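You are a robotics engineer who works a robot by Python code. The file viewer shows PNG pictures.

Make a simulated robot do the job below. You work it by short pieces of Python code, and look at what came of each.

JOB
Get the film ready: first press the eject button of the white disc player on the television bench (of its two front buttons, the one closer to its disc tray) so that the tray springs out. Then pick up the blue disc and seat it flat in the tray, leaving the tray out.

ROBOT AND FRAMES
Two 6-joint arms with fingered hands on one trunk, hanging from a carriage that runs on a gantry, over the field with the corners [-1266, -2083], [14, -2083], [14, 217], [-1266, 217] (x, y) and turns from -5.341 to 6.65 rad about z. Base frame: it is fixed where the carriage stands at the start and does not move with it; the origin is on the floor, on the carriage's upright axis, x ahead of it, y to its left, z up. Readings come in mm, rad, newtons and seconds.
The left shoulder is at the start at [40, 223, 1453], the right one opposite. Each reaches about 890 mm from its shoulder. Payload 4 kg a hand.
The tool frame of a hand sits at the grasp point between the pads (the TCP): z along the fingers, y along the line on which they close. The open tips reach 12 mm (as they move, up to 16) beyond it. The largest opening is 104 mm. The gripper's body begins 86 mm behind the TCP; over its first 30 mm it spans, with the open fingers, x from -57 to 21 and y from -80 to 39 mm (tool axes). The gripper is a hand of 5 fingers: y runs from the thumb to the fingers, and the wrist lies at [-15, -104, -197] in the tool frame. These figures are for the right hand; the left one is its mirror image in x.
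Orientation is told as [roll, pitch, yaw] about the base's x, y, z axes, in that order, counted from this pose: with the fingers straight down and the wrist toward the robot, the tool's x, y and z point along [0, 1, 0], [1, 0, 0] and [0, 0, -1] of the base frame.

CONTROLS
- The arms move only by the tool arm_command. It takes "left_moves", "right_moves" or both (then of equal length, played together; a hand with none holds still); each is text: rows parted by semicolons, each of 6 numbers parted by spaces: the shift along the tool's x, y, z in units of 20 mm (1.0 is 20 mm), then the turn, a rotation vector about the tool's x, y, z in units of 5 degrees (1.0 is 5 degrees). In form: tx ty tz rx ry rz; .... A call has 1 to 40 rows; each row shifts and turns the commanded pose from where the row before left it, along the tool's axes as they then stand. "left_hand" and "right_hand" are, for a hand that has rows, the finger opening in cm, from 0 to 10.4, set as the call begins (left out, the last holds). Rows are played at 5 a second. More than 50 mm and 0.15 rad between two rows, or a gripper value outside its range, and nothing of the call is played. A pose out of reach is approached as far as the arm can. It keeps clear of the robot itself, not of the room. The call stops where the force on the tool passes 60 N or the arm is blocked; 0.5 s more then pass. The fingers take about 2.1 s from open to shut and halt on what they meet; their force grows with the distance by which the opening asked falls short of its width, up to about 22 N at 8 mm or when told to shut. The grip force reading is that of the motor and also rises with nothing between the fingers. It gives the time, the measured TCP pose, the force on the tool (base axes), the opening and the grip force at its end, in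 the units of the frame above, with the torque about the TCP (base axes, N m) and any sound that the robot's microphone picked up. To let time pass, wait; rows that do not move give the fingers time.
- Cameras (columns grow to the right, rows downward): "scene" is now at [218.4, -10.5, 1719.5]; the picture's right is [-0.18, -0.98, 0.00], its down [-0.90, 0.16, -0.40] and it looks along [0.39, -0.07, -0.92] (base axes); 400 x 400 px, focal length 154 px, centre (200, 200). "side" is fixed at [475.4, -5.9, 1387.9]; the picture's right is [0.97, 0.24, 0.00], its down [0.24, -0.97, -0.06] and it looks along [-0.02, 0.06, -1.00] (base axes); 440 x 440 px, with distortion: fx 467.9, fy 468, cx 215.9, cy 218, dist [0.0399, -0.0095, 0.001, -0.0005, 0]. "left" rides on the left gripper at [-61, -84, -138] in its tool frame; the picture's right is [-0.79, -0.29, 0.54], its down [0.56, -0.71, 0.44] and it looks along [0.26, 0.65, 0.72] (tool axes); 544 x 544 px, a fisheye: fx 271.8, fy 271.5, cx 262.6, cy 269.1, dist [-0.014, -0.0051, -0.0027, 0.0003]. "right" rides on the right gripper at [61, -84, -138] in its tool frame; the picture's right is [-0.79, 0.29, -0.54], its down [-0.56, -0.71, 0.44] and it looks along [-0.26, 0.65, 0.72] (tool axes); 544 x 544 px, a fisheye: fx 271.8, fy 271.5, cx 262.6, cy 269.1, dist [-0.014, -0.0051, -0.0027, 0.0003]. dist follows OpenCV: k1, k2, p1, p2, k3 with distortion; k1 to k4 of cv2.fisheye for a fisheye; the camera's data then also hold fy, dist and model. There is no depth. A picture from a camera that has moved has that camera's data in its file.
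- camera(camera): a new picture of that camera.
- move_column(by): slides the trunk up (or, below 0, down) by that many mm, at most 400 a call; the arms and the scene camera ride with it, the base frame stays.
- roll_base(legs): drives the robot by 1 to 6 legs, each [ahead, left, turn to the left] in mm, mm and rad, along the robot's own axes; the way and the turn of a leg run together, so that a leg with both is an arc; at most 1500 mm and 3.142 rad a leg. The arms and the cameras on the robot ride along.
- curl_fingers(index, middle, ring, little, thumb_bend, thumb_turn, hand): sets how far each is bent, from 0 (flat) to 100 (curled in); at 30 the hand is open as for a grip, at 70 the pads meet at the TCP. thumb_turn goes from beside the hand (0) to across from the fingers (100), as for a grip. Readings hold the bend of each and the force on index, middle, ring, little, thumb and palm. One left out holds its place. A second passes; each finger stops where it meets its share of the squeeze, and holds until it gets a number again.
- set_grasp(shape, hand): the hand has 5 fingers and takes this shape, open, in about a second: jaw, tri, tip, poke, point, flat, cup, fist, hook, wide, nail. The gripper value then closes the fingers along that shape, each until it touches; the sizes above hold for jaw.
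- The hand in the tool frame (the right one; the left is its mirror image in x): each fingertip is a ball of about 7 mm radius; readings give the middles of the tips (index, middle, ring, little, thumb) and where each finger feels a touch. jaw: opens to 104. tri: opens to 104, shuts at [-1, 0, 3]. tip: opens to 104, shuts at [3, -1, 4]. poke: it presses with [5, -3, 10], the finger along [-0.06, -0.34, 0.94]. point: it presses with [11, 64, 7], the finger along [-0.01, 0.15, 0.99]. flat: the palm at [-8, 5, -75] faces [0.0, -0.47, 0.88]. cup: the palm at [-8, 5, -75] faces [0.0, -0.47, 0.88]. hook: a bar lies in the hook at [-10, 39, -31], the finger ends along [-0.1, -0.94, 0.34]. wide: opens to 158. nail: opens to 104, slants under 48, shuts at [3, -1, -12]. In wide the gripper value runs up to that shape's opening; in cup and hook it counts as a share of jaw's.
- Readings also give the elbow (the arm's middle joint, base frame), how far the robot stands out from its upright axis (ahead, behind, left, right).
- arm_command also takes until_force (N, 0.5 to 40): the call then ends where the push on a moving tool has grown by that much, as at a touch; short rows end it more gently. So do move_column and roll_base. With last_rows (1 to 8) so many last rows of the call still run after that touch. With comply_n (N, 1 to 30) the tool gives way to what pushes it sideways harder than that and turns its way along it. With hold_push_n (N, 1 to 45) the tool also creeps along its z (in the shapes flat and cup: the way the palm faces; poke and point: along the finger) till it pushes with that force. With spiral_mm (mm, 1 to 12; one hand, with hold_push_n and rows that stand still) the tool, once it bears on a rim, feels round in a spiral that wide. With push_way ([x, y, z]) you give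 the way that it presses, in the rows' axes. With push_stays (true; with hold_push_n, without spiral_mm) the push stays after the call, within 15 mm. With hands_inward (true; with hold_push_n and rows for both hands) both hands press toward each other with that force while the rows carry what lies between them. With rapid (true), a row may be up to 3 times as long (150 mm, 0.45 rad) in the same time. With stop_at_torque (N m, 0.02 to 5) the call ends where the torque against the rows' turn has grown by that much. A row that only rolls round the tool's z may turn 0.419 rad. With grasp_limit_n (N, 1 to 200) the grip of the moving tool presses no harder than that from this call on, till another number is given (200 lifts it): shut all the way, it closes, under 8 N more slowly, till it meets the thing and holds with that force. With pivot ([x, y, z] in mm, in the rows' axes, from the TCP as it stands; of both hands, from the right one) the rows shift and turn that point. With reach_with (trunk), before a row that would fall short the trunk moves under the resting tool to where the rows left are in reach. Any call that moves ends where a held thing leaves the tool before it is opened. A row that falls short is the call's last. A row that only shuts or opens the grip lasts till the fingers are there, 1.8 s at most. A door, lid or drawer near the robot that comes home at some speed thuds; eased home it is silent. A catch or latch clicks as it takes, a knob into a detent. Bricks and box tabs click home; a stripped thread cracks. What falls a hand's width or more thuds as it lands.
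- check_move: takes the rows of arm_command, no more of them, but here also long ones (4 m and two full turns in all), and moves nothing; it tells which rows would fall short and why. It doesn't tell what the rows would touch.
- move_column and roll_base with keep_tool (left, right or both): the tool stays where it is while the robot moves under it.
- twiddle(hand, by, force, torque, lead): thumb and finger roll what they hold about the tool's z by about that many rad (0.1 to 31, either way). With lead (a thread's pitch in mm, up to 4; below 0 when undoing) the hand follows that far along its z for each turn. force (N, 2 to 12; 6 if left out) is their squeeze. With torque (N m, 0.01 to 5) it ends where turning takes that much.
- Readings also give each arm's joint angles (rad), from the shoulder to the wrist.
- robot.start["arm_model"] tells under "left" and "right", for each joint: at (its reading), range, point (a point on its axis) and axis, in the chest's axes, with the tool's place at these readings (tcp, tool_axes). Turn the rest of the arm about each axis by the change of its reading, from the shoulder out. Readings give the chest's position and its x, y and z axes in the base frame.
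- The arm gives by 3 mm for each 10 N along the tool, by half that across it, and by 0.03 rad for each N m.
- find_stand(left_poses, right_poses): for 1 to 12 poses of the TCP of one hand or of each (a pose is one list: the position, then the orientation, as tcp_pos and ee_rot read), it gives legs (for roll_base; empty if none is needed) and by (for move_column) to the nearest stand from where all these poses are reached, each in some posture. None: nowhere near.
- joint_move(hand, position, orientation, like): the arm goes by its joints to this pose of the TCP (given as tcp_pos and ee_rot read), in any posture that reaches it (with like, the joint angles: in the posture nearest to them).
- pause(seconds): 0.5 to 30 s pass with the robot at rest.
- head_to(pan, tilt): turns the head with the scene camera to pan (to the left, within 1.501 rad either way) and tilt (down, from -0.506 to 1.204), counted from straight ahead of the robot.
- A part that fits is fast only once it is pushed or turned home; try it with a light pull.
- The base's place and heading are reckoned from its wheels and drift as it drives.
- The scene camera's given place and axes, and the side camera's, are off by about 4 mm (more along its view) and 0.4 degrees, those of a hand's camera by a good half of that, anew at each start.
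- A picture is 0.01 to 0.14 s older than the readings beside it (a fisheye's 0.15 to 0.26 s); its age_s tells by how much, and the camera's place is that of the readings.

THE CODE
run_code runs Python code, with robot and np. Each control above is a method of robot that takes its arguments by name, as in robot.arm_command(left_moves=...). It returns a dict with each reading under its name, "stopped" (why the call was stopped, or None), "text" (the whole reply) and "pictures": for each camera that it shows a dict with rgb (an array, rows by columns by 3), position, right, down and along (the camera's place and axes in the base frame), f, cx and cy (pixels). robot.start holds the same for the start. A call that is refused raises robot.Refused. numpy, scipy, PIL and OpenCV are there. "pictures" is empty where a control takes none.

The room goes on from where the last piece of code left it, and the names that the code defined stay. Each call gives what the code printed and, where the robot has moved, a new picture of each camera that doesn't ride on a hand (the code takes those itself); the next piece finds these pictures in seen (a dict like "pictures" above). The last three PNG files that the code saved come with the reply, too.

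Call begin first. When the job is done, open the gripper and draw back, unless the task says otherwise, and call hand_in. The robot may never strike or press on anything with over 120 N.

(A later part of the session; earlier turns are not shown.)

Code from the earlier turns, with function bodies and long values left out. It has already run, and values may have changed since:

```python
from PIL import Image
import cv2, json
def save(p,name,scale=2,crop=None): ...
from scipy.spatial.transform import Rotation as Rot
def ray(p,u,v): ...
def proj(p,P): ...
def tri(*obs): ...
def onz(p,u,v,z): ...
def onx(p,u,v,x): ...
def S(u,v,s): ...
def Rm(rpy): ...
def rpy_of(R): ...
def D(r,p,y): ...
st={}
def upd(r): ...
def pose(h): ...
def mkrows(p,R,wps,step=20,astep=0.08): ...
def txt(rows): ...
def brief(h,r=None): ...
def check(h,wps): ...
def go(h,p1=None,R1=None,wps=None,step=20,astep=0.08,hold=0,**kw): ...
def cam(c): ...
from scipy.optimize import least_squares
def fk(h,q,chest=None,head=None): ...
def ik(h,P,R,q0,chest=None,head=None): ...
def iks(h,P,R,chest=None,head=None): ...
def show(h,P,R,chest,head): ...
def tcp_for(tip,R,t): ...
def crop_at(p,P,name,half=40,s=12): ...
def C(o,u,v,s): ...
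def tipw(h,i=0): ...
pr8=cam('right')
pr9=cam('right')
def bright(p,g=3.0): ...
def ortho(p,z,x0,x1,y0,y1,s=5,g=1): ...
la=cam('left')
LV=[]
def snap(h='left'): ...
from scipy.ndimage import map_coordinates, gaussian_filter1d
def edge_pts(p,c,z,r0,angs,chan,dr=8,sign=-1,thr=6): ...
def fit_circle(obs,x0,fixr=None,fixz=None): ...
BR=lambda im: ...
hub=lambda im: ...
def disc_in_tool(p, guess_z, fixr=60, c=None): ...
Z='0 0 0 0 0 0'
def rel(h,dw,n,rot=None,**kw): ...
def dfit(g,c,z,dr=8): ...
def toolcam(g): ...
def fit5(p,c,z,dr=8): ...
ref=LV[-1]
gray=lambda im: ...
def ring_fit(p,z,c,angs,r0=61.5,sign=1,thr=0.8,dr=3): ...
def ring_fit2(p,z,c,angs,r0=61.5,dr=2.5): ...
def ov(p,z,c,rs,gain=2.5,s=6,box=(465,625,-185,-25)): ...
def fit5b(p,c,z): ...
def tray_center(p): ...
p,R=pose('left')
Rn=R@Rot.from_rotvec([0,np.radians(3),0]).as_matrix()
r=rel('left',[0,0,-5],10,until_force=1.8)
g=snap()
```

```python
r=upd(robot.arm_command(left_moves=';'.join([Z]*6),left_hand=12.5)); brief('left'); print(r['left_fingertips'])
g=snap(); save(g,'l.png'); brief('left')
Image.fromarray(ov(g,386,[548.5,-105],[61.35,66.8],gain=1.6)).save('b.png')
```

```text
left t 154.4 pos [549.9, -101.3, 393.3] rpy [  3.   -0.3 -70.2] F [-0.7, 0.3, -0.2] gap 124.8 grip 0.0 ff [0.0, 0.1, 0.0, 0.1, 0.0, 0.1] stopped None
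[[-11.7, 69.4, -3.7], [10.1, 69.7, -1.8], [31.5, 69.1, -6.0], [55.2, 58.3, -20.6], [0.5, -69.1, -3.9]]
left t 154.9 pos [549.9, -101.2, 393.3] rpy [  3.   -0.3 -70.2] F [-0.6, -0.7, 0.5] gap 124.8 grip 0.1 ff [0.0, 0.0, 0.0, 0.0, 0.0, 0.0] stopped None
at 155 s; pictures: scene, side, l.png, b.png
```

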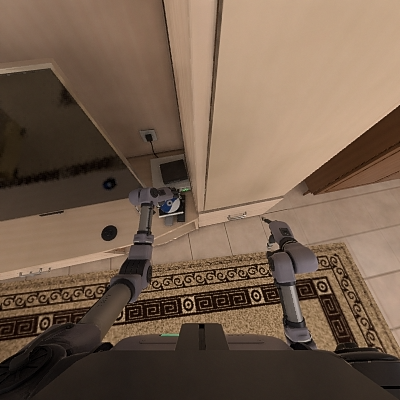

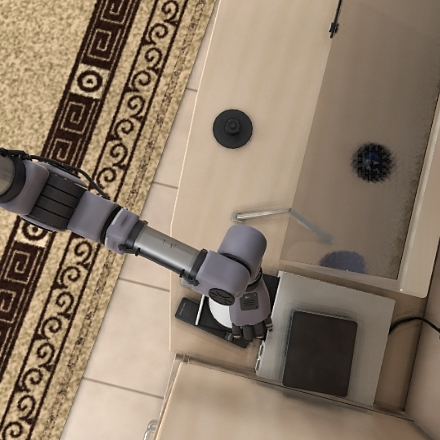

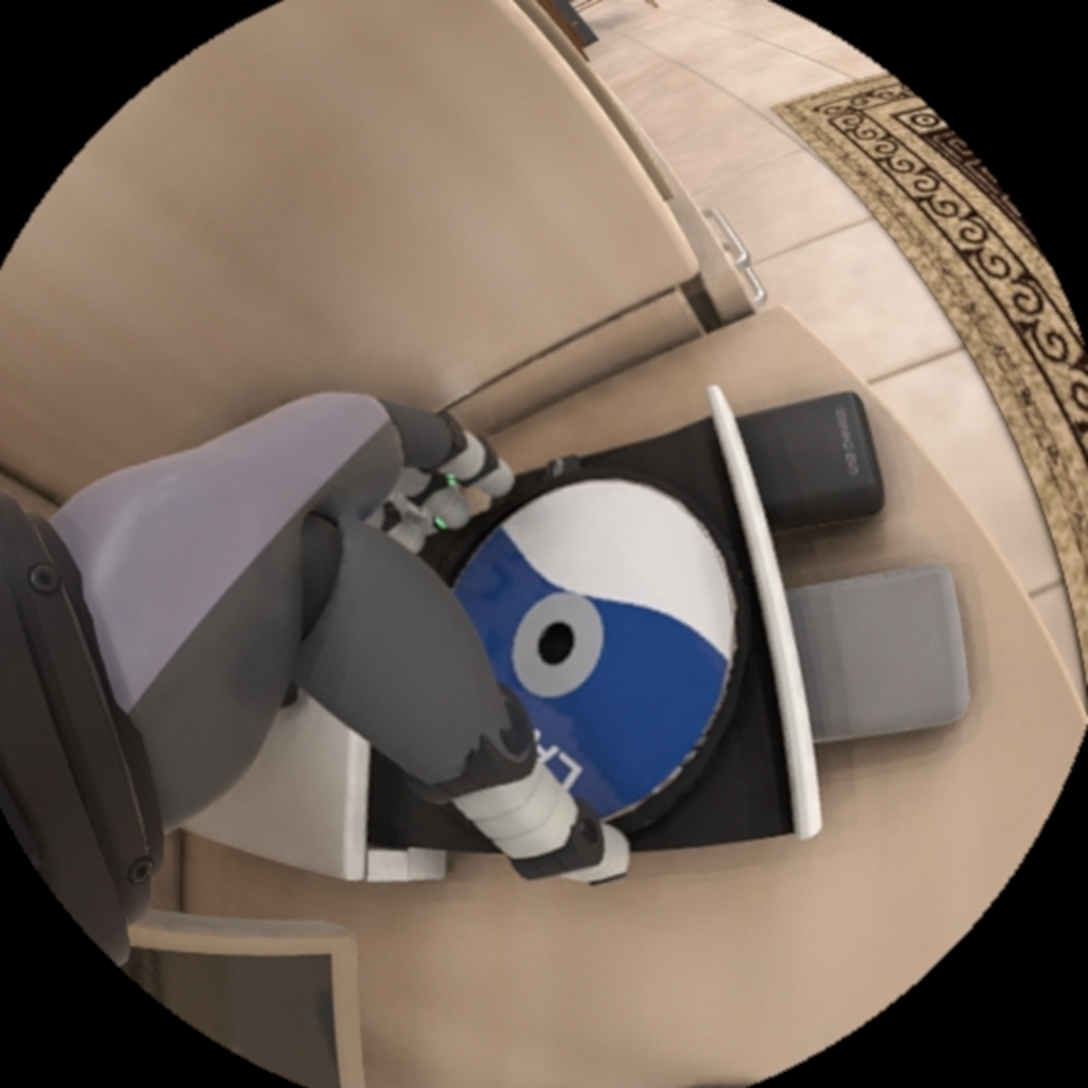

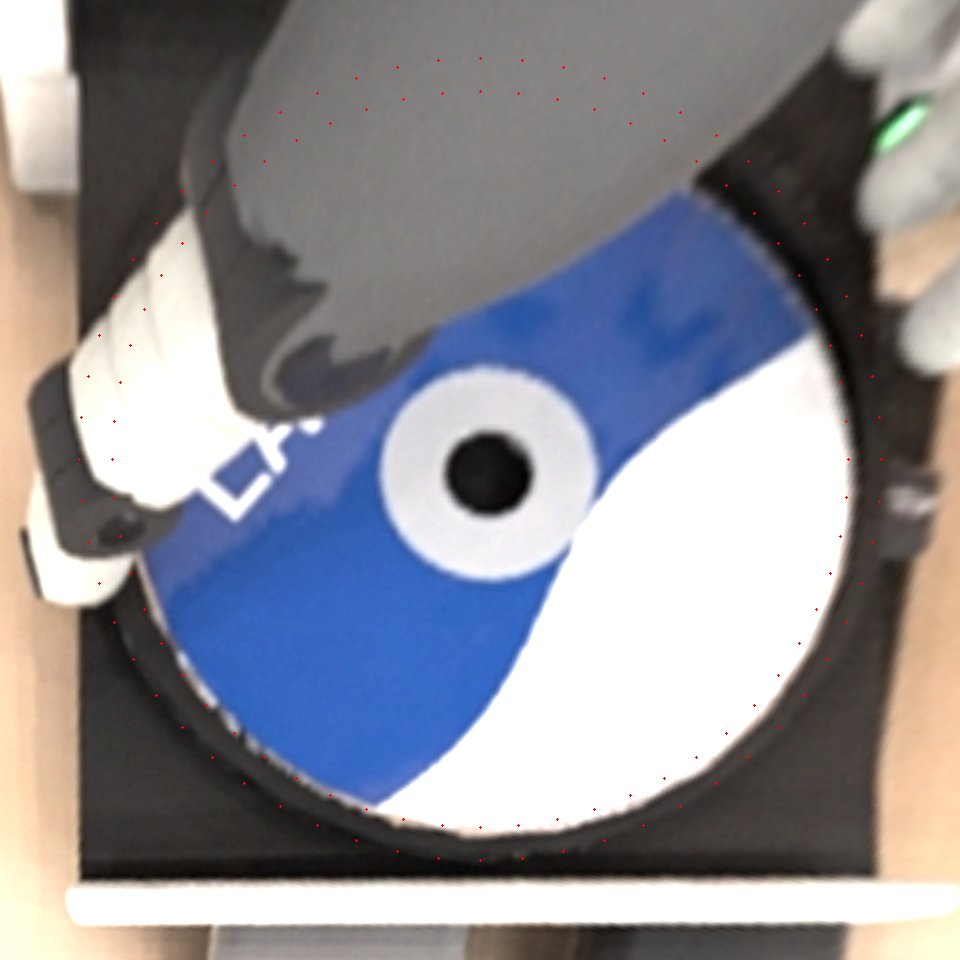

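```python
g_rel=g
def fit5c(p,c,z,angs=np.arange(0,360,3),ret=False):
    ch=lambda im: np.minimum(im[...,2],110)
    e=edge_pts(p,c,z,60,np.radians(angs),ch,dr=5,thr=8)
    eh=edge_pts(p,c,z,18,np.radians(np.arange(0,360,6)),lambda im: im[...,0],dr=4,thr=8)
    rr=[ray(p,u,v) for u,v in np.vstack([e,eh])]; O=np.array([o for o,d in rr]); Dd=np.array([d for o,d in rr])
    rad=np.r_[np.full(len(e),60.),np.full(len(eh),17.9)]
    def f(x):
        n=np.array([-x[3],-x[4],1]); n/=np.linalg.norm(n); t=((x[:3]-O)@n)/(Dd@n)
        return np.linalg.norm(O+Dd*t[:,None]-x[:3],axis=1)-rad
    s=least_squares(f,[c[0],c[1],z,0,0],loss='cauchy',f_scale=0.3)
    return s.x[:3].round(2),np.degrees(s.x[3:]).round(2),round(float(np.median(np.abs(s.fun))),2),len(e),len(eh)
print(fit5c(g,[546.5,-106],386))
r=rel('left',[0,0,35],7)
w=[([500,-60,440],D(0,0,-70))]; print(check('left',w)); r=go('left',wps=w,step=12)
h1=snap(); print(fit5c(h1,[546,-105],386),np.round(tray_center(h1),1)); crop_at(h1,[546,-105,386],'a.png',90,6)
w=[([440,20,430],D(0,-15,-45))]; t=check('left',w); print(t)
if t.startswith('every'):
    r=go('left',wps=w,step=12)
h2=snap(); print(fit5c(h2,[546,-105],386)); crop_at(bright(h2,1.8),[546,-105,386],'b.png',75,7)
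sd=cam('side'); crop_at(bright(sd,1.5),[546,-103,386],'s.png',42,12)
```

```text
(array([ 545.03, -105.69,  387.76]), array([-1.89, -0.06]), 0.11, 78, 57)
left t 156.6 pos [549.1, -100.9, 429.4] rpy [  3.1  -0.2 -70.1] F [0.5, 0.7, 0.2] gap 124.8 grip 0.1 ff [0.0, 0.1, 0.1, 0.0, 0.0, 0.0] stopped None
every row is in reach
left fingertips at the last pose, as now bent (base frame): [[512.0, -129.0, 444.0], [533.0, -123.0, 443.0], [554.0, -114.0, 447.0], [572.0, -96.0, 461.0], [476.0, 6.0, 445.0]]
left t 158.3 pos [499.1, -60.2, 442.5] rpy [ -0.1   0.3 -70.1] F [-0.2, -0.4, 0.2] gap 124.8 grip 0.0 ff [0.0, 0.0, 0.1, 0.0, 0.0, 0.1] stopped None
(array([ 544.08, -103.39,  389.7 ]), array([-1.8 , -0.15]), 0.19, 80, 56) [ -35.7 -171.3 -103.5  475.2]
a.png origin 164 215 scale 6
every row is in reach
left fingertips at the last pose, as now bent (base frame): [[479.0, -35.0, 449.0], [495.0, -20.0, 448.0], [509.0, -3.0, 452.0], [516.0, 23.0, 463.0], [392.0, 69.0, 414.0]]
left t 161.0 pos [438.7, 20.5, 428.4] rpy [ -0.2 -15.4 -44.9] F [0.5, 0.7, -0.3] gap 124.8 grip 0.1 ff [0.1, 0.0, 0.1, 0.1, 0.0, 0.0] stopped None
(array([ 544.96, -101.37,  390.47]), array([-1.89, -0.24]), 0.28, 84, 32)
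b.png origin 202 160 scale 7
s.png origin 195 259 scale 12
at 161 s; pictures: scene, side, a.png, b.png, s.png
```

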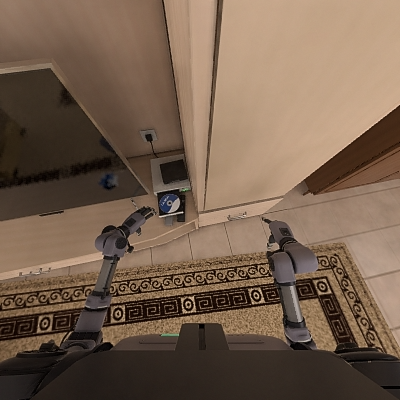

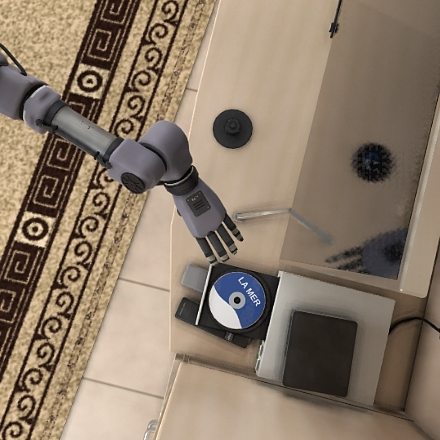

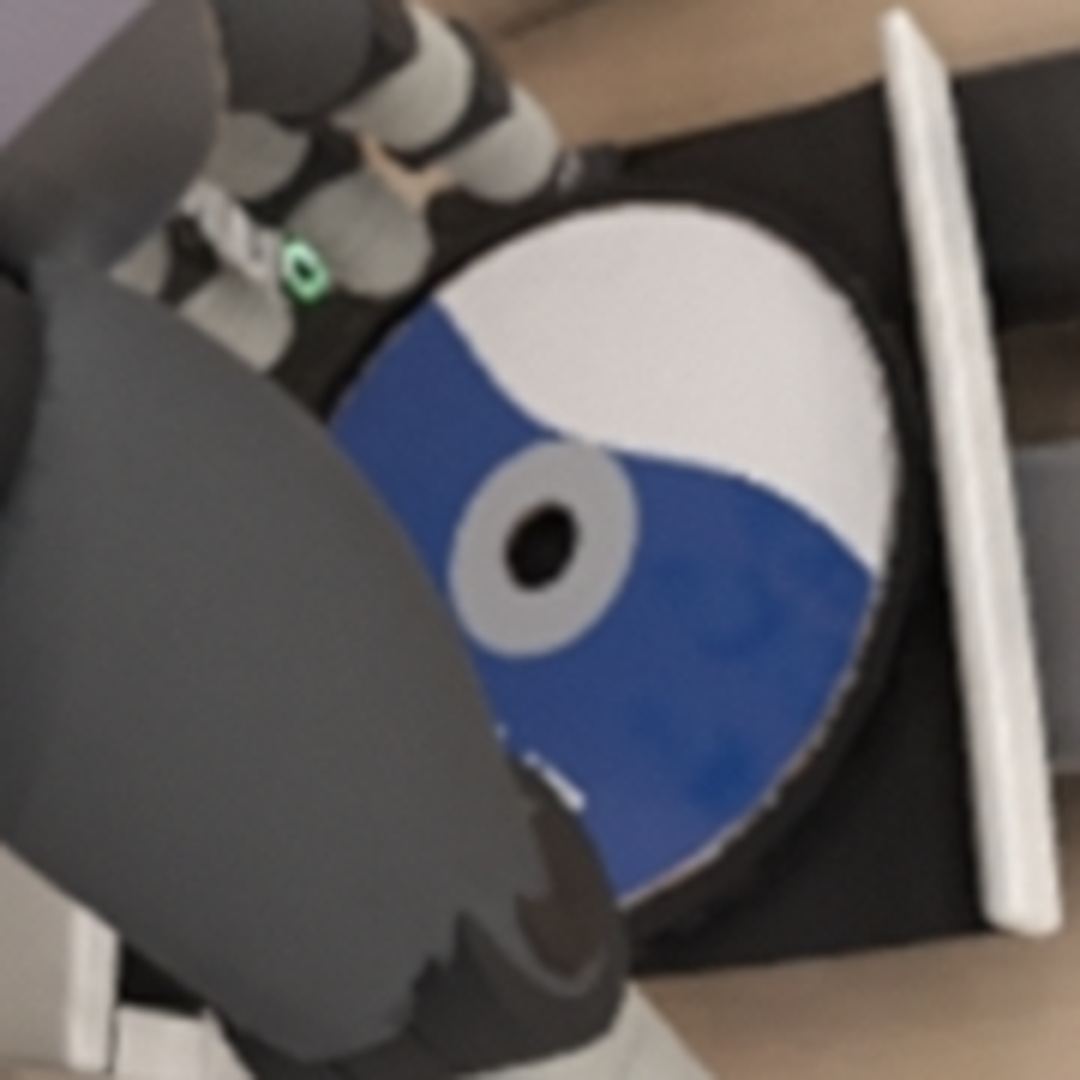

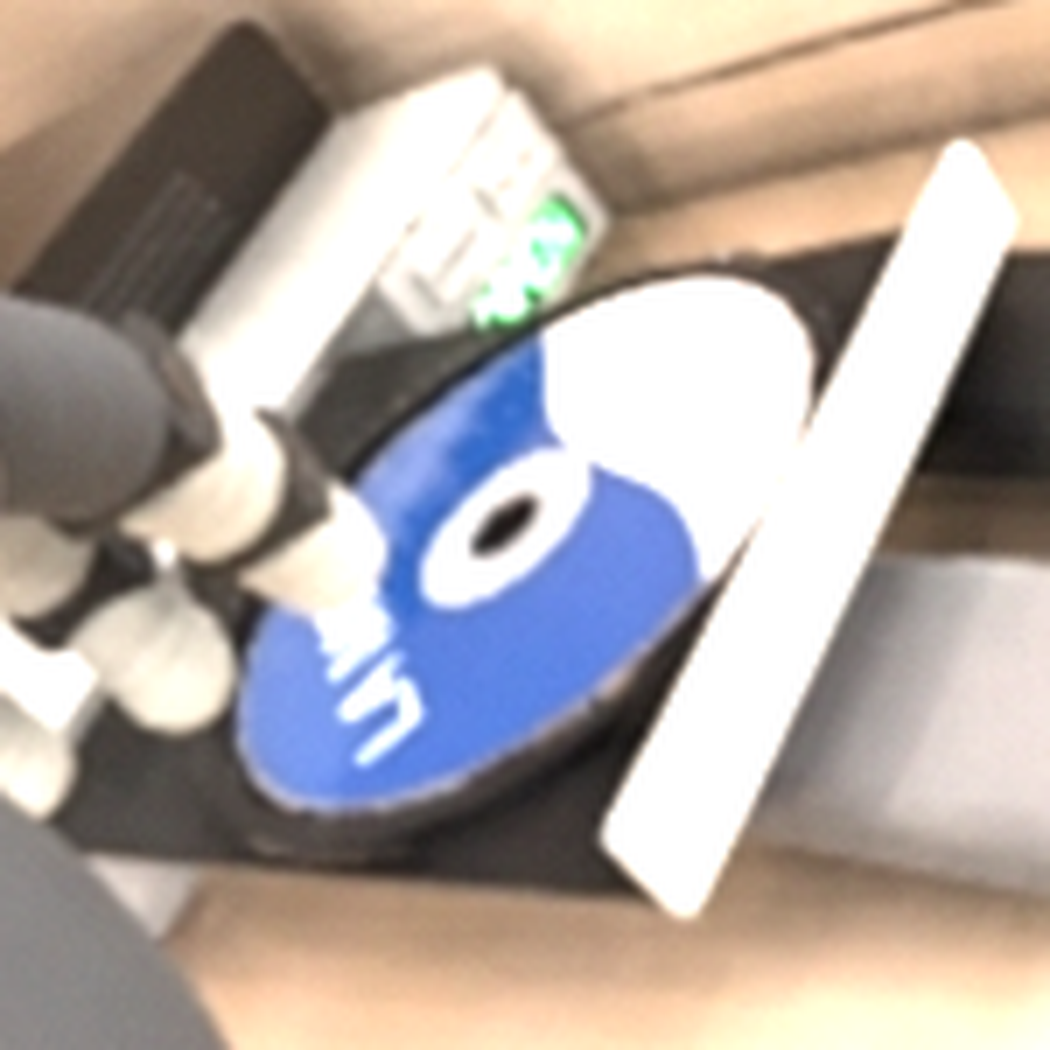

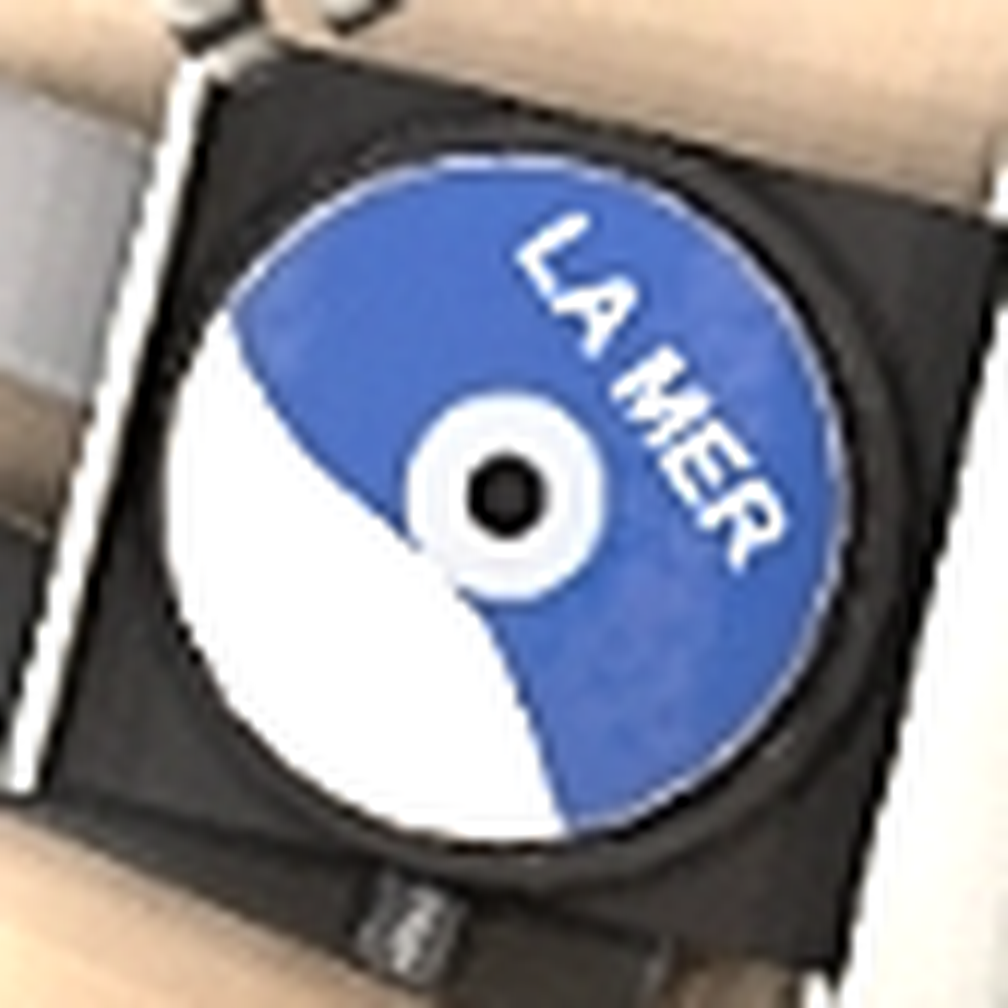

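```python
r=go('left',[450,0,445],D(0,0,-55),step=12)
r=upd(robot.set_grasp(shape='poke',hand='left')); r=upd(robot.pause(seconds=1.5)); print(r['left_fingertips'])
tl=np.array(st['left_fingertips'][0]); Rq=D(0,0,-70)
w=[(tcp_for([529,-104,440],Rq,tl),Rq),(tcp_for([529,-104,404],Rq,tl),Rq)]
t=check('left',w); print(t)
if t.startswith('every'):
    r=go('left',wps=w[:1],step=12); r=go('left',wps=w[1:],step=5,until_force=3)
    g=snap(); save(g,'l.png'); print([tipw('left',i).tolist() for i in range(5)]); print(fit5c(g,[545,-104],388),np.round(tray_center(g),1))
```

```text
left t 163.4 pos [451.5, -0.8, 445.4] rpy [  0.1  -0.2 -55. ] F [0.0, 1.0, -0.2] gap 124.7 grip 0.1 ff [0.1, 0.1, 0.0, 0.0, 0.0, 0.0] stopped None
[[-4.3, -0.9, 2.8], [9.8, -3.0, -46.8], [25.9, -7.3, -54.4], [41.4, -9.9, -62.2], [-5.2, -2.7, -41.3]]
every row is in reach
left fingertips at the last pose, as now bent (base frame): [[528.0, -103.0, 403.0], [542.0, -95.0, 453.0], [556.0, -87.0, 461.0], [570.0, -79.0, 468.0], [527.0, -102.0, 447.0]]
left t 169.9 pos [534.0, -101.1, 442.5] rpy [ -0.2   0.5 -69.7] F [0.3, 0.1, 0.6] gap 0.2 grip 0.0 ff [0.0, 0.1, 0.0, 0.1, 0.0, 0.0] stopped None
left t 171.8 pos [533.8, -105.7, 405.3] rpy [ -0.1  -0.2 -70.1] F [-0.4, -0.5, -0.2] gap 0.2 grip 0.1 ff [0.0, 0.1, 0.0, 0.0, 0.0, 0.0] stopped None
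[[529.6, -106.2, 402.8], [542.0, -99.3, 452.4], [555.7, -89.8, 460.0], [569.4, -82.0, 467.8], [528.0, -104.7, 446.9]]
(array([ 544.88, -105.22,  389.07]), array([-1.98,  0.05]), 0.17, 84, 49) [ -37.5 -173.  -105.2  475.8]
at 172 s; pictures: scene, side, l.png
```

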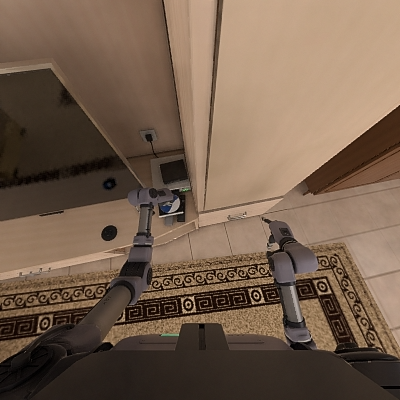

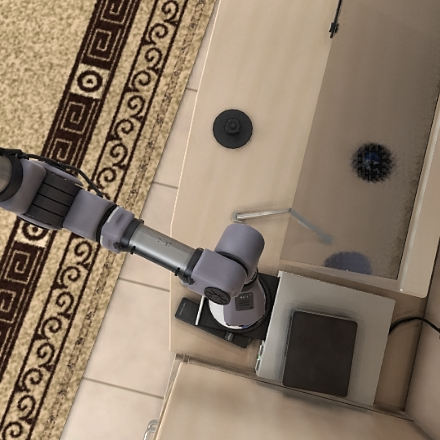

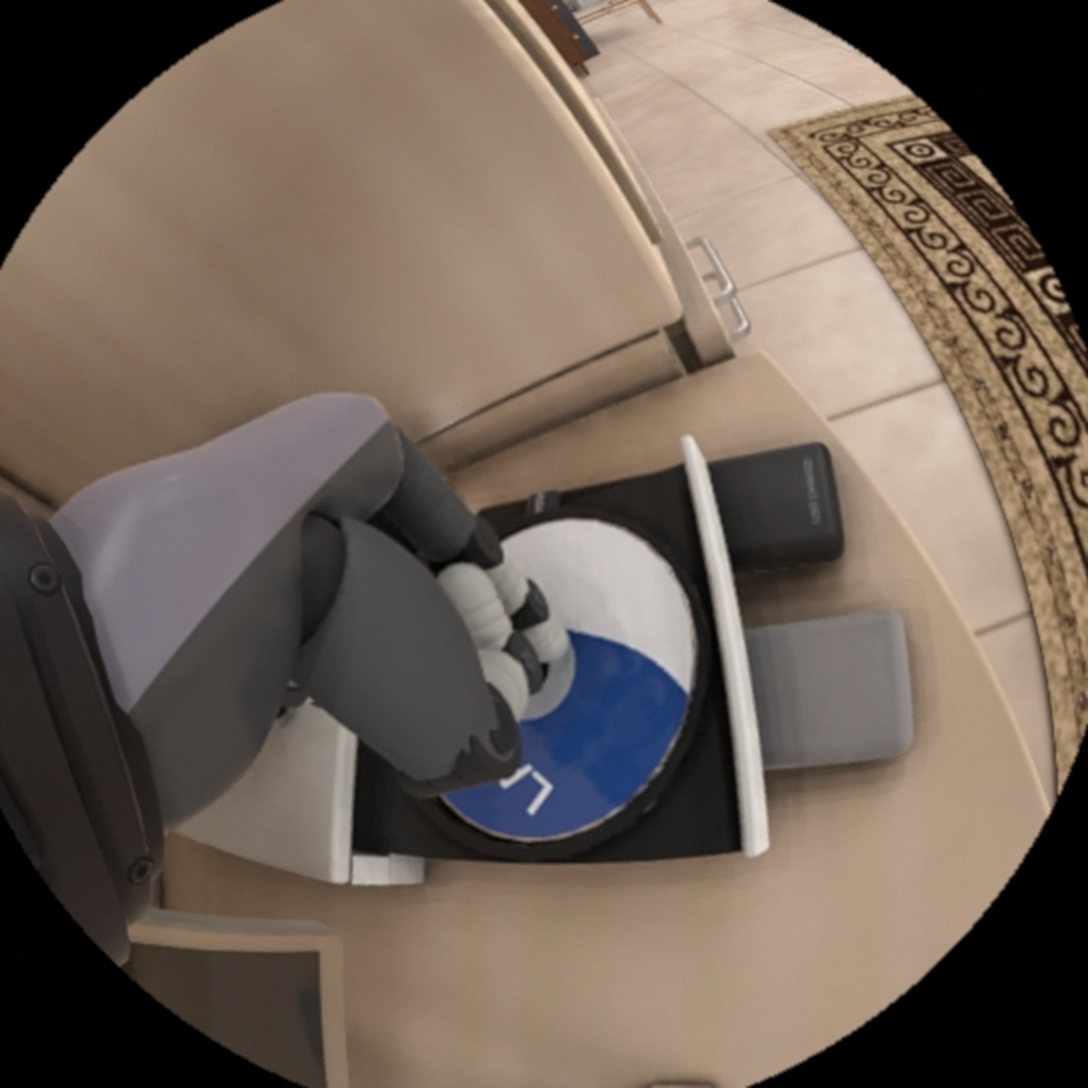

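```python
r=rel('left',[0,0,-11],22,until_force=1.6); print(tipw('left'))
def report():
    g=snap(); c,tl_,res,n,nh=fit5c(g,[546,-105],387); tc=tray_center(g)
    print('   disc-ring dx %.1f dy %.1f z %.1f tilt'%(c[0]-tc[3]-72.5,c[1]-tc[2],c[2]),tl_,'res',res,'bezel %.1f'%tc[3],'finger',st['left_finger forces'][0]); return g,tl_
g,tl_=report()
if st['left_finger forces'][0]<1.0:
    r=rel('left',[0,0,-0.6],1); g,tl_=report()
for i in range(3):
    r=rel('left',[1.0,0,-0.15],2); g,tl_=report()
    if abs(tl_[0])<0.7: break
save(g,'l.png')
```

```text
left t 176.3 pos [532.3, -105.1, 398.6] rpy [ -0.1  -0.2 -70.2] F [-0.8, -0.3, 1.6] gap 0.2 grip 0.0 ff [1.3, 0.1, 0.0, 0.0, 0.1, 0.0] stopped stopped in row 17 (left hand): the force on the tool changed by as much as was asked; the commanded pose now lies on the row's line, as far along as the tool got
   >> left_touch: [[-10.3, 2.5, 10.6], -, -, -, -]
[ 527.9 -105.7  395.8]
   disc-ring dx -3.8 dy 0.2 z 389.6 tilt [-2.08  0.05] res 0.17 bezel 476.5 finger 1.4
left t 177.2 pos [532.3, -105.0, 398.6] rpy [ -0.1  -0.2 -70.2] F [-1.0, 0.5, 1.1] gap 0.2 grip 0.0 ff [1.3, 0.1, 0.1, 0.1, 0.0, 0.0] stopped None
   >> left_touch: [[-9.2, 2.5, 11.6], -, -, -, -]
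   disc-ring dx -3.6 dy 0.1 z 389.3 tilt [-2.03  0.06] res 0.16 bezel 476.5 finger 1.5
left t 178.4 pos [535.9, -105.7, 398.3] rpy [  0.   -0.2 -70.2] F [0.1, -0.1, -0.9] gap 0.2 grip 0.1 ff [0.3, 0.0, 0.0, 0.0, 0.1, 0.0] stopped None
   disc-ring dx -3.5 dy 0.3 z 389.3 tilt [-1.77 -0.07] res 0.18 bezel 477.0 finger 1.7
left t 179.4 pos [536.0, -105.5, 398.6] rpy [ -0.1  -0.2 -70.2] F [0.5, -0.5, 1.4] gap 0.2 grip 0.0 ff [2.1, 0.1, 0.0, 0.0, 0.0, 0.0] stopped None
   >> left_touch: [[-10.3, 1.9, 11.2], -, -, -, -]
   disc-ring dx -3.5 dy 0.1 z 389.1 tilt [-1.85 -0.09] res 0.17 bezel 477.0 finger 2.5
at 180 s; pictures: scene, side, l.png
```

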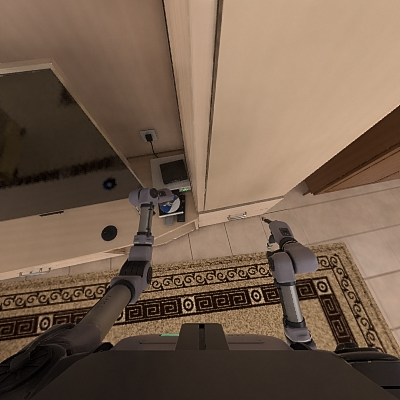

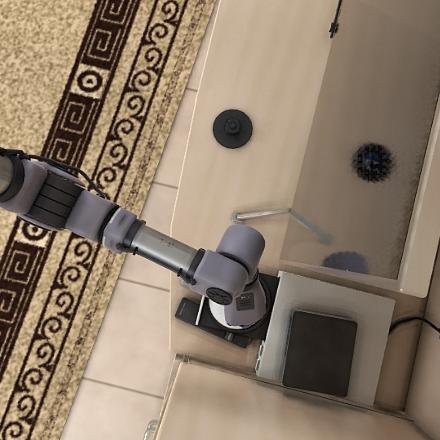

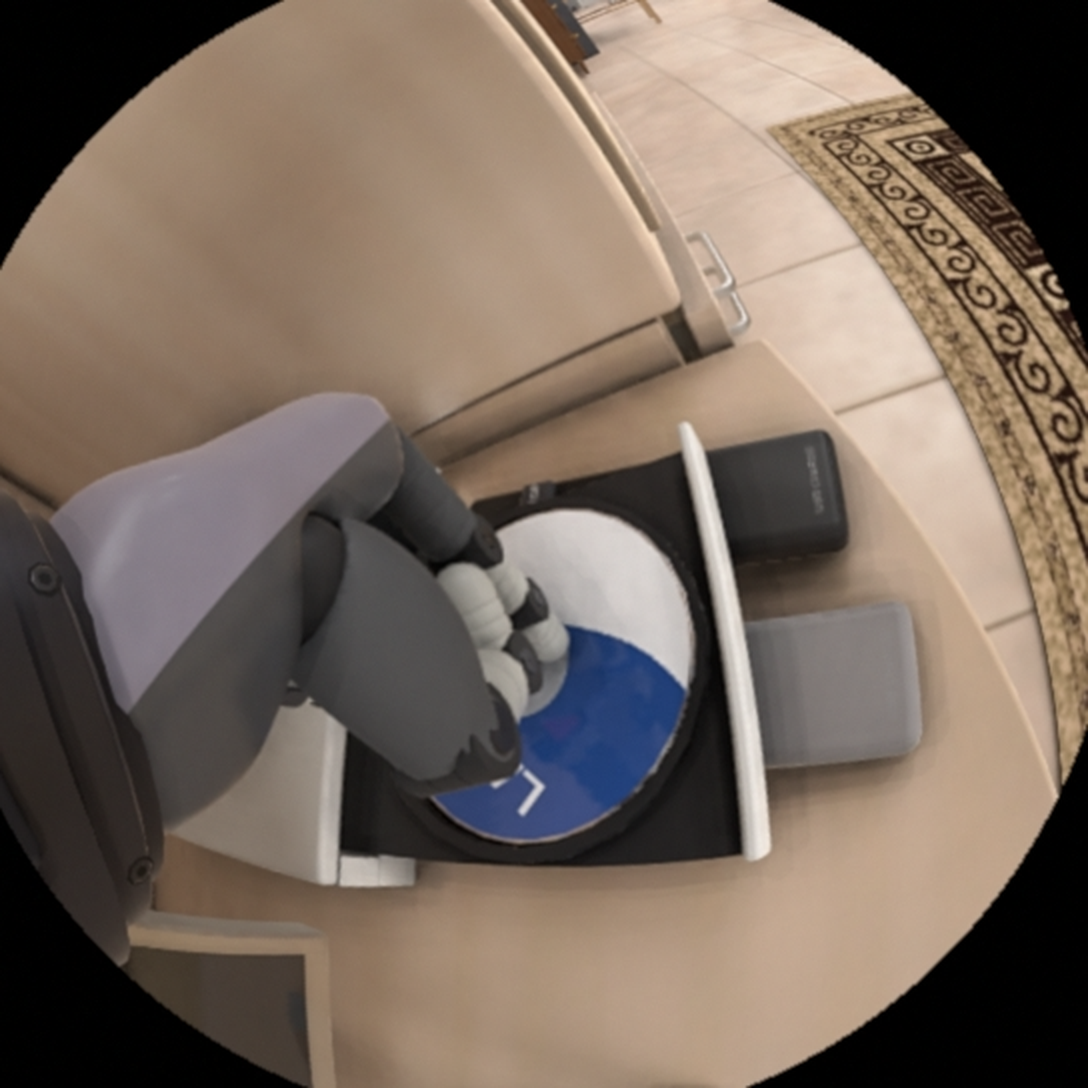

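```python
def player_edge(p):
    im=ortho(p,403,590,650,-50,-38,6,1).astype(float).mean(-1).mean(1)
    gr=-gaussian_filter1d(im,3,order=1); return 650-np.argmax(gr[30:-30])/6-5
def rep2(p):
    tc=tray_center(p); pe=player_edge(p); c=fit5c(p,[546,-105],387)
    print('bezel %.2f player %.2f out %.2f | disc-bezel %.2f tilt'%(tc[3],pe,pe-tc[3],c[0][0]-tc[3]),c[1],'cam-player %.2f'%(p['position'][0]-pe))
for p in(ref,g_rel,h1,g): rep2(p)
print(g['tips'][0], st['left_force'], st['left_finger forces'])
```

```text
Traceback (most recent call last):
  File "code47", line 8, in <module>
    for p in(ref,g_rel,h1,g): rep2(p)
                              ~~~~^^^
  File "code47", line 6, in rep2
    tc=tray_center(p); pe=player_edge(p); c=fit5c(p,[546,-105],387)
                                            ~~~~~^^^^^^^^^^^^^^^^^^
  File "code44", line 7, in fit5c
    rr=[ray(p,u,v) for u,v in np.vstack([e,eh])]; O=np.array([o for o,d in rr]); Dd=np.array([d for o,d in rr])
                              ~~~~~~~~~^^^^^^^^
ValueError: all the input array dimensions except for the concatenation axis must match exactly, but along dimension 1, the array at index 0 has size 2 and the array at index 1 has size 0
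at 180 s; pictures: none, as the robot has not moved
```

```python
print('ref out',player_edge(ref)-tray_center(ref)[3])
for p in(g_rel,h1,g): rep2(p)
print(g['tips'][0], st['left_force'], st['left_finger forces'])
```

```text
ref out 140.16666666666663
bezel 476.00 player 616.17 out 140.17 | disc-bezel 69.02 tilt [-1.82 -0.04] cam-player -159.97
bezel 475.17 player 617.67 out 142.50 | disc-bezel 68.83 tilt [-1.81 -0.18] cam-player -204.37
bezel 477.00 player 618.33 out 141.33 | disc-bezel 69.03 tilt [-1.85 -0.09] cam-player -168.23
[-5.  -0.1  2.5] [-0.2, -0.5, 2.5] [2.5, 0.1, 0.0, 0.0, 0.0, 0.0]
at 180 s; pictures: none, as the robot has not moved
```

```python
def bez_side(p):
    im=ortho(p,399.5,455,495,-165,-135,10,1).astype(float)[...,2].mean(1)
    w=np.clip(im-0.6*im.max(),0,None); return 495-(w*np.arange(len(im))).sum()/w.sum()/10
s_now=cam('side'); print(bez_side(sd),bez_side(s_now),bez_side(cam('side')))
Image.fromarray(np.hstack([ortho(p,399.5,420,520,-200,-100,5,1) for p in(sd,s_now)])).save('s.png')
```

```text
472.59529508667896 472.970942925937 472.9700143561654
at 180 s; pictures: s.png
```

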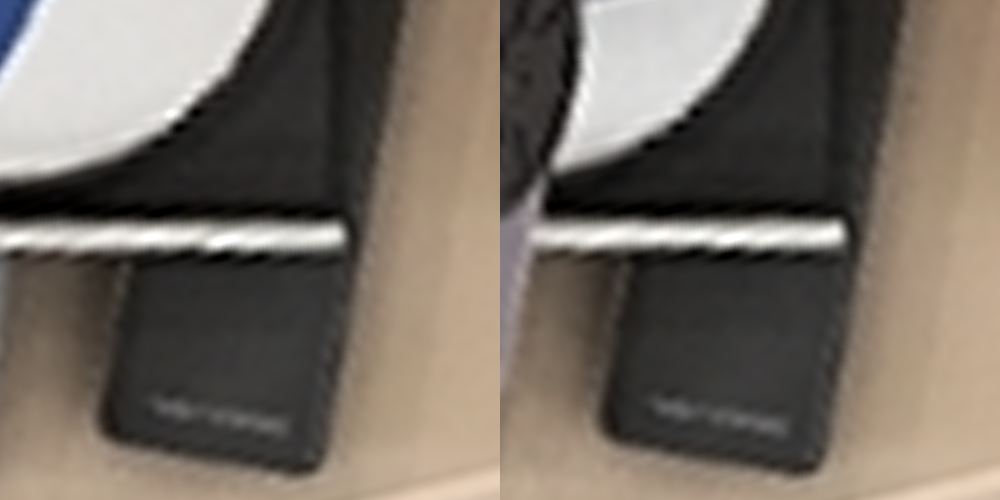

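```python
r=rel('left',[-1,0,5],5)
def hole_err(g):
    c=fit5c(g,[546,-105],387)[0]; t=g['R'].T@(c-g['position'])+np.array([-61,-84,-138])
    tip=g['tips'][0]; want=np.array([tip[0]+0.3,tip[1]+2.3]); d=g['R']@np.r_[t[:2]-want,0]
    print('hole in tool',t.round(1),'tip',tip,'move',d.round(1)); return d
g=snap(); d=hole_err(g); r=rel('left',d,6)
g=snap(); d=hole_err(g)
if np.linalg.norm(d)>0.7:
    r=rel('left',d,3); g=snap(); d=hole_err(g)
r=rel('left',[0,0,-10],25,until_force=1.5); g=snap(); brief('left'); hole_err(g); rep2(g); print(bez_side(cam('side')))
crop_at(g,tipw('left'),'l.png',70,7)
```

```text
left t 181.1 pos [536.2, -105.1, 401.8] rpy [  0.   -0.2 -70.1] F [1.1, 0.2, -0.1] gap 0.2 grip 0.1 ff [0.0, 0.0, 0.0, 0.0, 0.0, 0.0] stopped None
hole in tool [ 9.8  2.7 13.5] tip [-4.5 -1.2  3.4] move [13.7  3.2 -0. ]
left t 183.4 pos [548.1, -103.3, 404.0] rpy [  0.   -0.2 -70.2] F [-0.6, 0.0, 0.2] gap 0.2 grip 0.0 ff [0.1, 0.1, 0.0, 0.0, 0.1, 0.0] stopped None
hole in tool [-3.7  1.5 14.3] tip [-4.5 -1.2  3.4] move [ 0.6 -0.2  0. ]
left t 189.6 pos [548.6, -101.4, 393.4] rpy [  0.   -0.2 -70.2] F [-0.2, 0.1, 0.3] gap 0.2 grip 0.1 ff [0.4, 0.0, 0.1, 0.0, 0.1, 0.0] stopped stopped in row 25 (left hand): the force on the tool changed by as much as was asked; the commanded pose now lies on the row's line, as far along as the tool got
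   >> left_touch: [[-10.2, 2.2, 10.0], -, -, -, -]
left t 190.1 pos [548.6, -101.4, 393.6] rpy [  0.   -0.2 -70.2] F [-0.3, -0.1, 0.8] gap 0.2 grip 0.1 ff [1.4, 0.1, 0.0, 0.0, 0.1, 0.0] stopped None
   >> left_touch: [[-10.4, 2.3, 10.3], -, -, -, -]
hole in tool [-4.2  1.2  4.8] tip [-5.2  0.6  3.3] move [ 0.1  1.9 -0. ]
bezel 475.83 player 615.83 out 140.00 | disc-bezel 68.50 tilt [-1.77  0.02] cam-player -153.93
473.3223843119724
l.png origin 203 252 scale 7
at 190 s; pictures: scene, side, l.png
```

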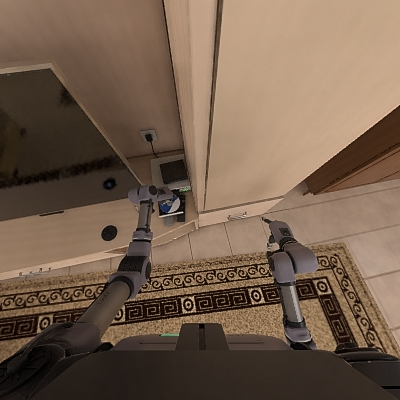

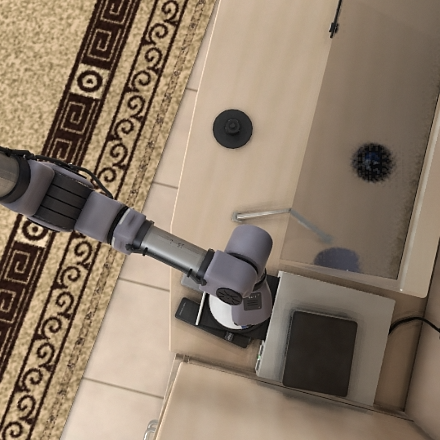

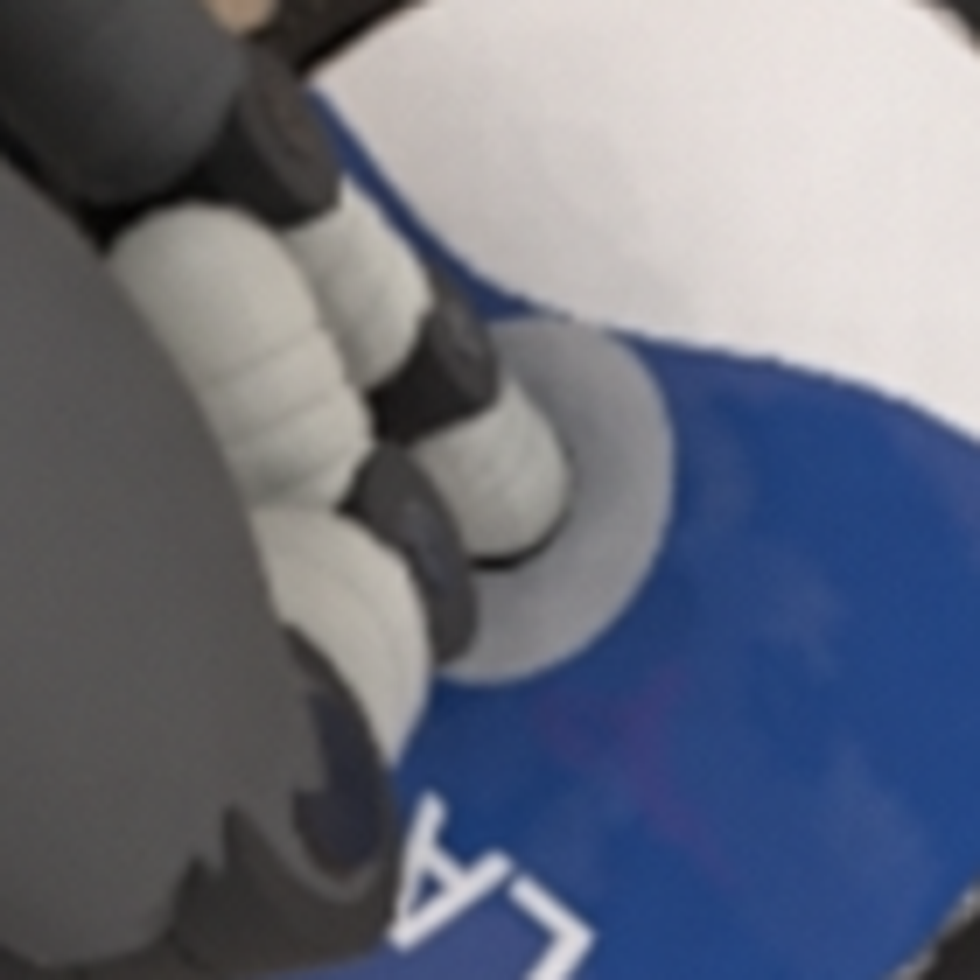

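```python
r=rel('left',[0,0,1.0],2)
for i in range(5):
    r=rel('left',[1.3,0,0],3); g=snap(); rep2(g); b=bez_side(cam('side')); print('   side bezel %.2f'%b,'finger',st['left_finger forces'][0])
    tl_=fit5c(g,[546,-105],387)[1]
    if abs(tl_[0])<0.7 or b>474.8: break
crop_at(g,[547,-104,387],'l.png',110,5)
```

```text
left t 190.7 pos [548.6, -102.4, 395.3] rpy [  0.   -0.2 -70.2] F [0.1, 0.5, -0.2] gap 0.2 grip 0.1 ff [0.0, 0.1, 0.0, 0.1, 0.0, 0.0] stopped None
left t 191.4 pos [549.4, -100.8, 395.0] rpy [ -0.1  -0.2 -70.2] F [0.3, 0.8, 0.4] gap 0.2 grip 0.1 ff [0.1, 0.1, 0.1, 0.0, 0.0, 0.0] stopped None
bezel 477.17 player 618.17 out 141.00 | disc-bezel 68.50 tilt [-1.83 -0.19] cam-player -154.37
   side bezel 473.30 finger 0.0
left t 192.9 pos [550.4, -101.8, 396.0] rpy [  0.   -0.2 -70.2] F [-0.8, -0.1, -0.3] gap 0.2 grip 0.1 ff [0.0, 0.1, 0.0, 0.0, 0.0, 0.1] stopped None
bezel 477.67 player 618.33 out 140.67 | disc-bezel 68.35 tilt [-1.76  0.  ] cam-player -152.73
   side bezel 473.31 finger 0.0
left t 194.5 pos [553.7, -101.8, 394.6] rpy [  0.   -0.2 -70.2] F [0.5, -0.3, 0.0] gap 0.2 grip 0.1 ff [0.0, 0.0, 0.1, 0.1, 0.2, 0.1] stopped None
bezel 477.17 player 619.17 out 142.00 | disc-bezel 69.64 tilt [-1.57 -0.69] cam-player -152.47
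   side bezel 473.31 finger 0.0
left t 195.8 pos [554.5, -102.5, 394.2] rpy [  0.   -0.2 -70.2] F [0.0, 0.0, -1.1] gap 0.2 grip 0.1 ff [0.0, 0.0, 0.0, 0.0, 0.0, 0.1] stopped None
bezel 478.50 player 619.33 out 140.83 | disc-bezel 70.55 tilt [-1.52 -0.81] cam-player -150.13
   side bezel 473.32 finger 0.1
left t 197.0 pos [554.9, -100.8, 395.2] rpy [  0.   -0.2 -70.2] F [0.9, 0.2, 0.8] gap 0.2 grip 0.1 ff [0.0, 0.1, 0.0, 0.0, 0.1, 0.0] stopped None
bezel 477.17 player 617.00 out 139.83 | disc-bezel 71.74 tilt [ 0.79 -0.07] cam-player -147.90
   side bezel 473.33 finger 0.0
l.png origin 172 212 scale 5
at 197 s; pictures: scene, side, l.png
```

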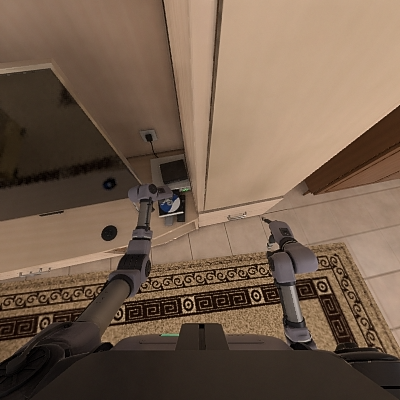

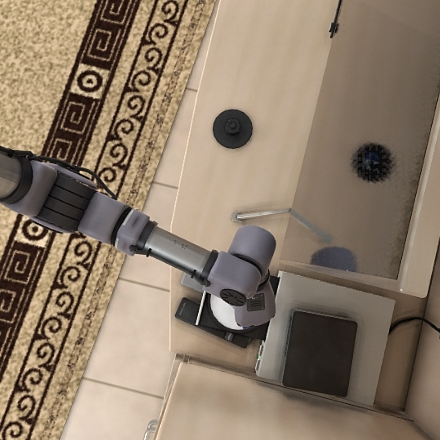

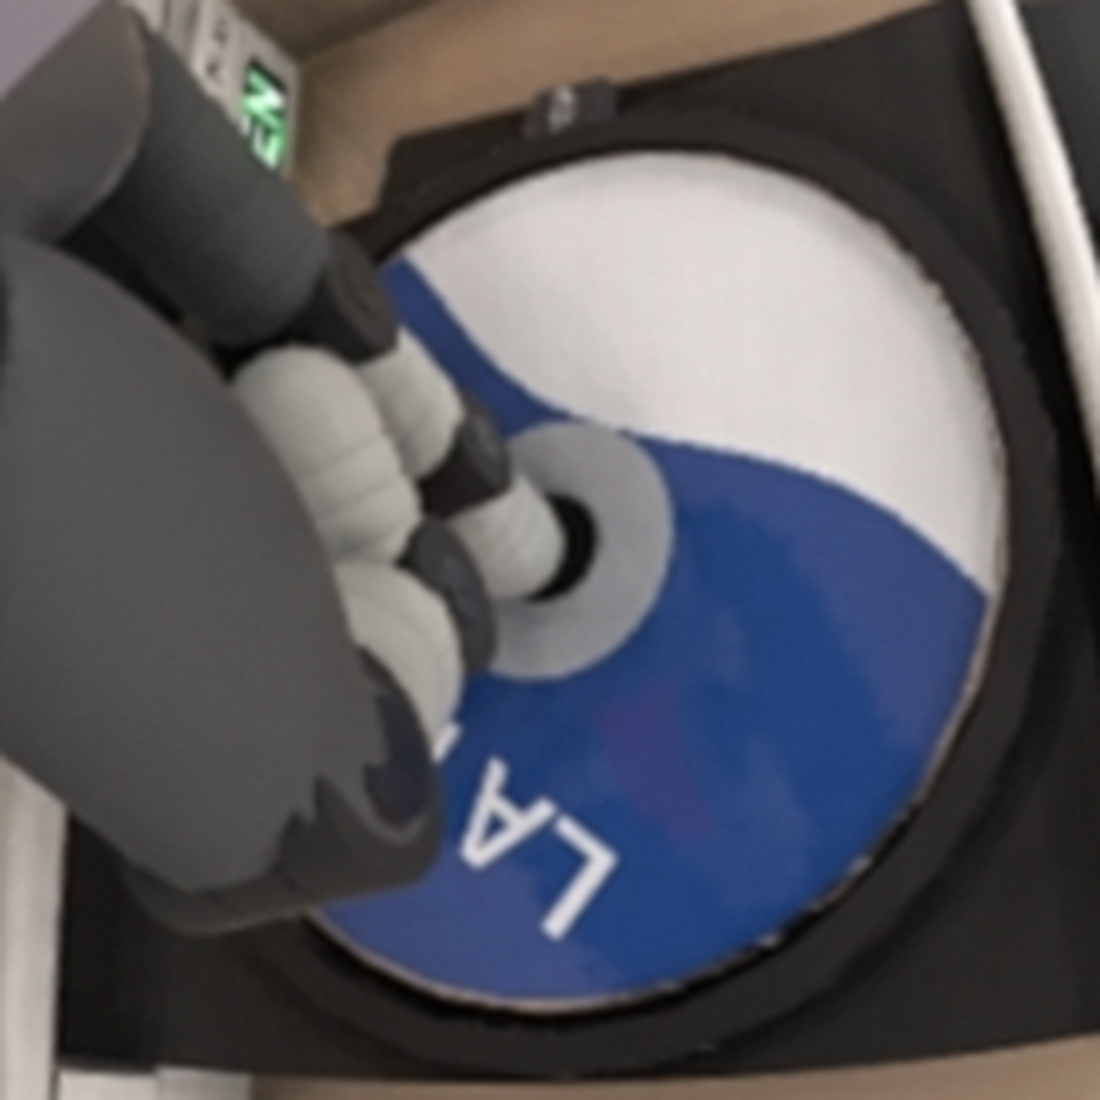

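```python
r=rel('left',[-1.8,0,0],3); r=rel('left',[0,0,8],8); r=rel('left',[0,0,30],6)
g=snap(); print(fit5c(g,[548,-105],386)); rep2(g)
w=[([490,-60,440],D(0,0,-70))]; print(check('left',w)[:30]); r=go('left',wps=w,step=12)
h3=snap(); print(fit5c(h3,[548,-104],386),np.round(tray_center(h3),1)); crop_at(bright(h3,1.8),[546,-105,386],'a.png',90,6)
w=[([430,30,430],D(0,-15,-45))]; t=check('left',w); print(t[:30])
if t.startswith('every'): r=go('left',wps=w,step=12)
h4=snap(); print(fit5c(h4,[548,-104],386)); crop_at(bright(h4,1.8),[546,-105,386],'b.png',75,7)
sd2=cam('side'); crop_at(bright(sd2,1.5),[546,-103,386],'s.png',42,12); print(bez_side(sd2),bez_side(sd))
```

```text
left t 198.3 pos [553.4, -101.9, 394.6] rpy [  0.   -0.2 -70.2] F [-0.5, 0.2, -0.7] gap 0.2 grip 0.0 ff [0.1, 0.0, 0.1, 0.0, 0.0, 0.0] stopped None
left t 200.3 pos [553.0, -102.9, 402.8] rpy [  0.   -0.2 -70.2] F [0.0, 0.6, 0.4] gap 0.2 grip 0.1 ff [0.1, 0.1, 0.0, 0.0, 0.0, 0.1] stopped None
left t 201.9 pos [552.7, -101.6, 432.4] rpy [  0.   -0.2 -70.1] F [0.5, 0.1, -0.4] gap 0.2 grip 0.1 ff [0.0, 0.0, 0.0, 0.0, 0.0, 0.1] stopped None
(array([ 549.07, -105.94,  384.85]), array([ 0.94, -0.2 ]), 0.11, 99, 56)
bezel 477.33 player 617.67 out 140.33 | disc-bezel 71.76 tilt [ 0.77 -0.23] cam-player -150.57
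every row is in reach
left fin
left t 204.2 pos [489.6, -59.7, 440.3] rpy [  0.   -0.2 -69.8] F [-0.5, -0.3, 0.5] gap 0.2 grip 0.1 ff [0.1, 0.0, 0.0, 0.0, 0.0, 0.0] stopped None
(array([ 547.71, -105.22,  387.31]), array([ 0.05, -0.18]), 0.16, 61, 25) [ -36.7 -171.7 -104.2  475.7]
a.png origin 155 217 scale 6
every row is in reach
left fin
left t 207.2 pos [430.4, 28.1, 430.5] rpy [  0.2 -15.2 -45. ] F [-0.3, 0.9, 0.1] gap 0.2 grip 0.1 ff [0.0, 0.0, 0.0, 0.0, 0.0, 0.1] stopped None
(array([ 551.98, -106.07,  386.44]), array([ 0.28, -0.54]), 0.5, 65, 44)
b.png origin 200 157 scale 7
s.png origin 195 259 scale 12
473.40002712974916 472.59529508667896
at 208 s; pictures: scene, side, a.png, b.png, s.png
```

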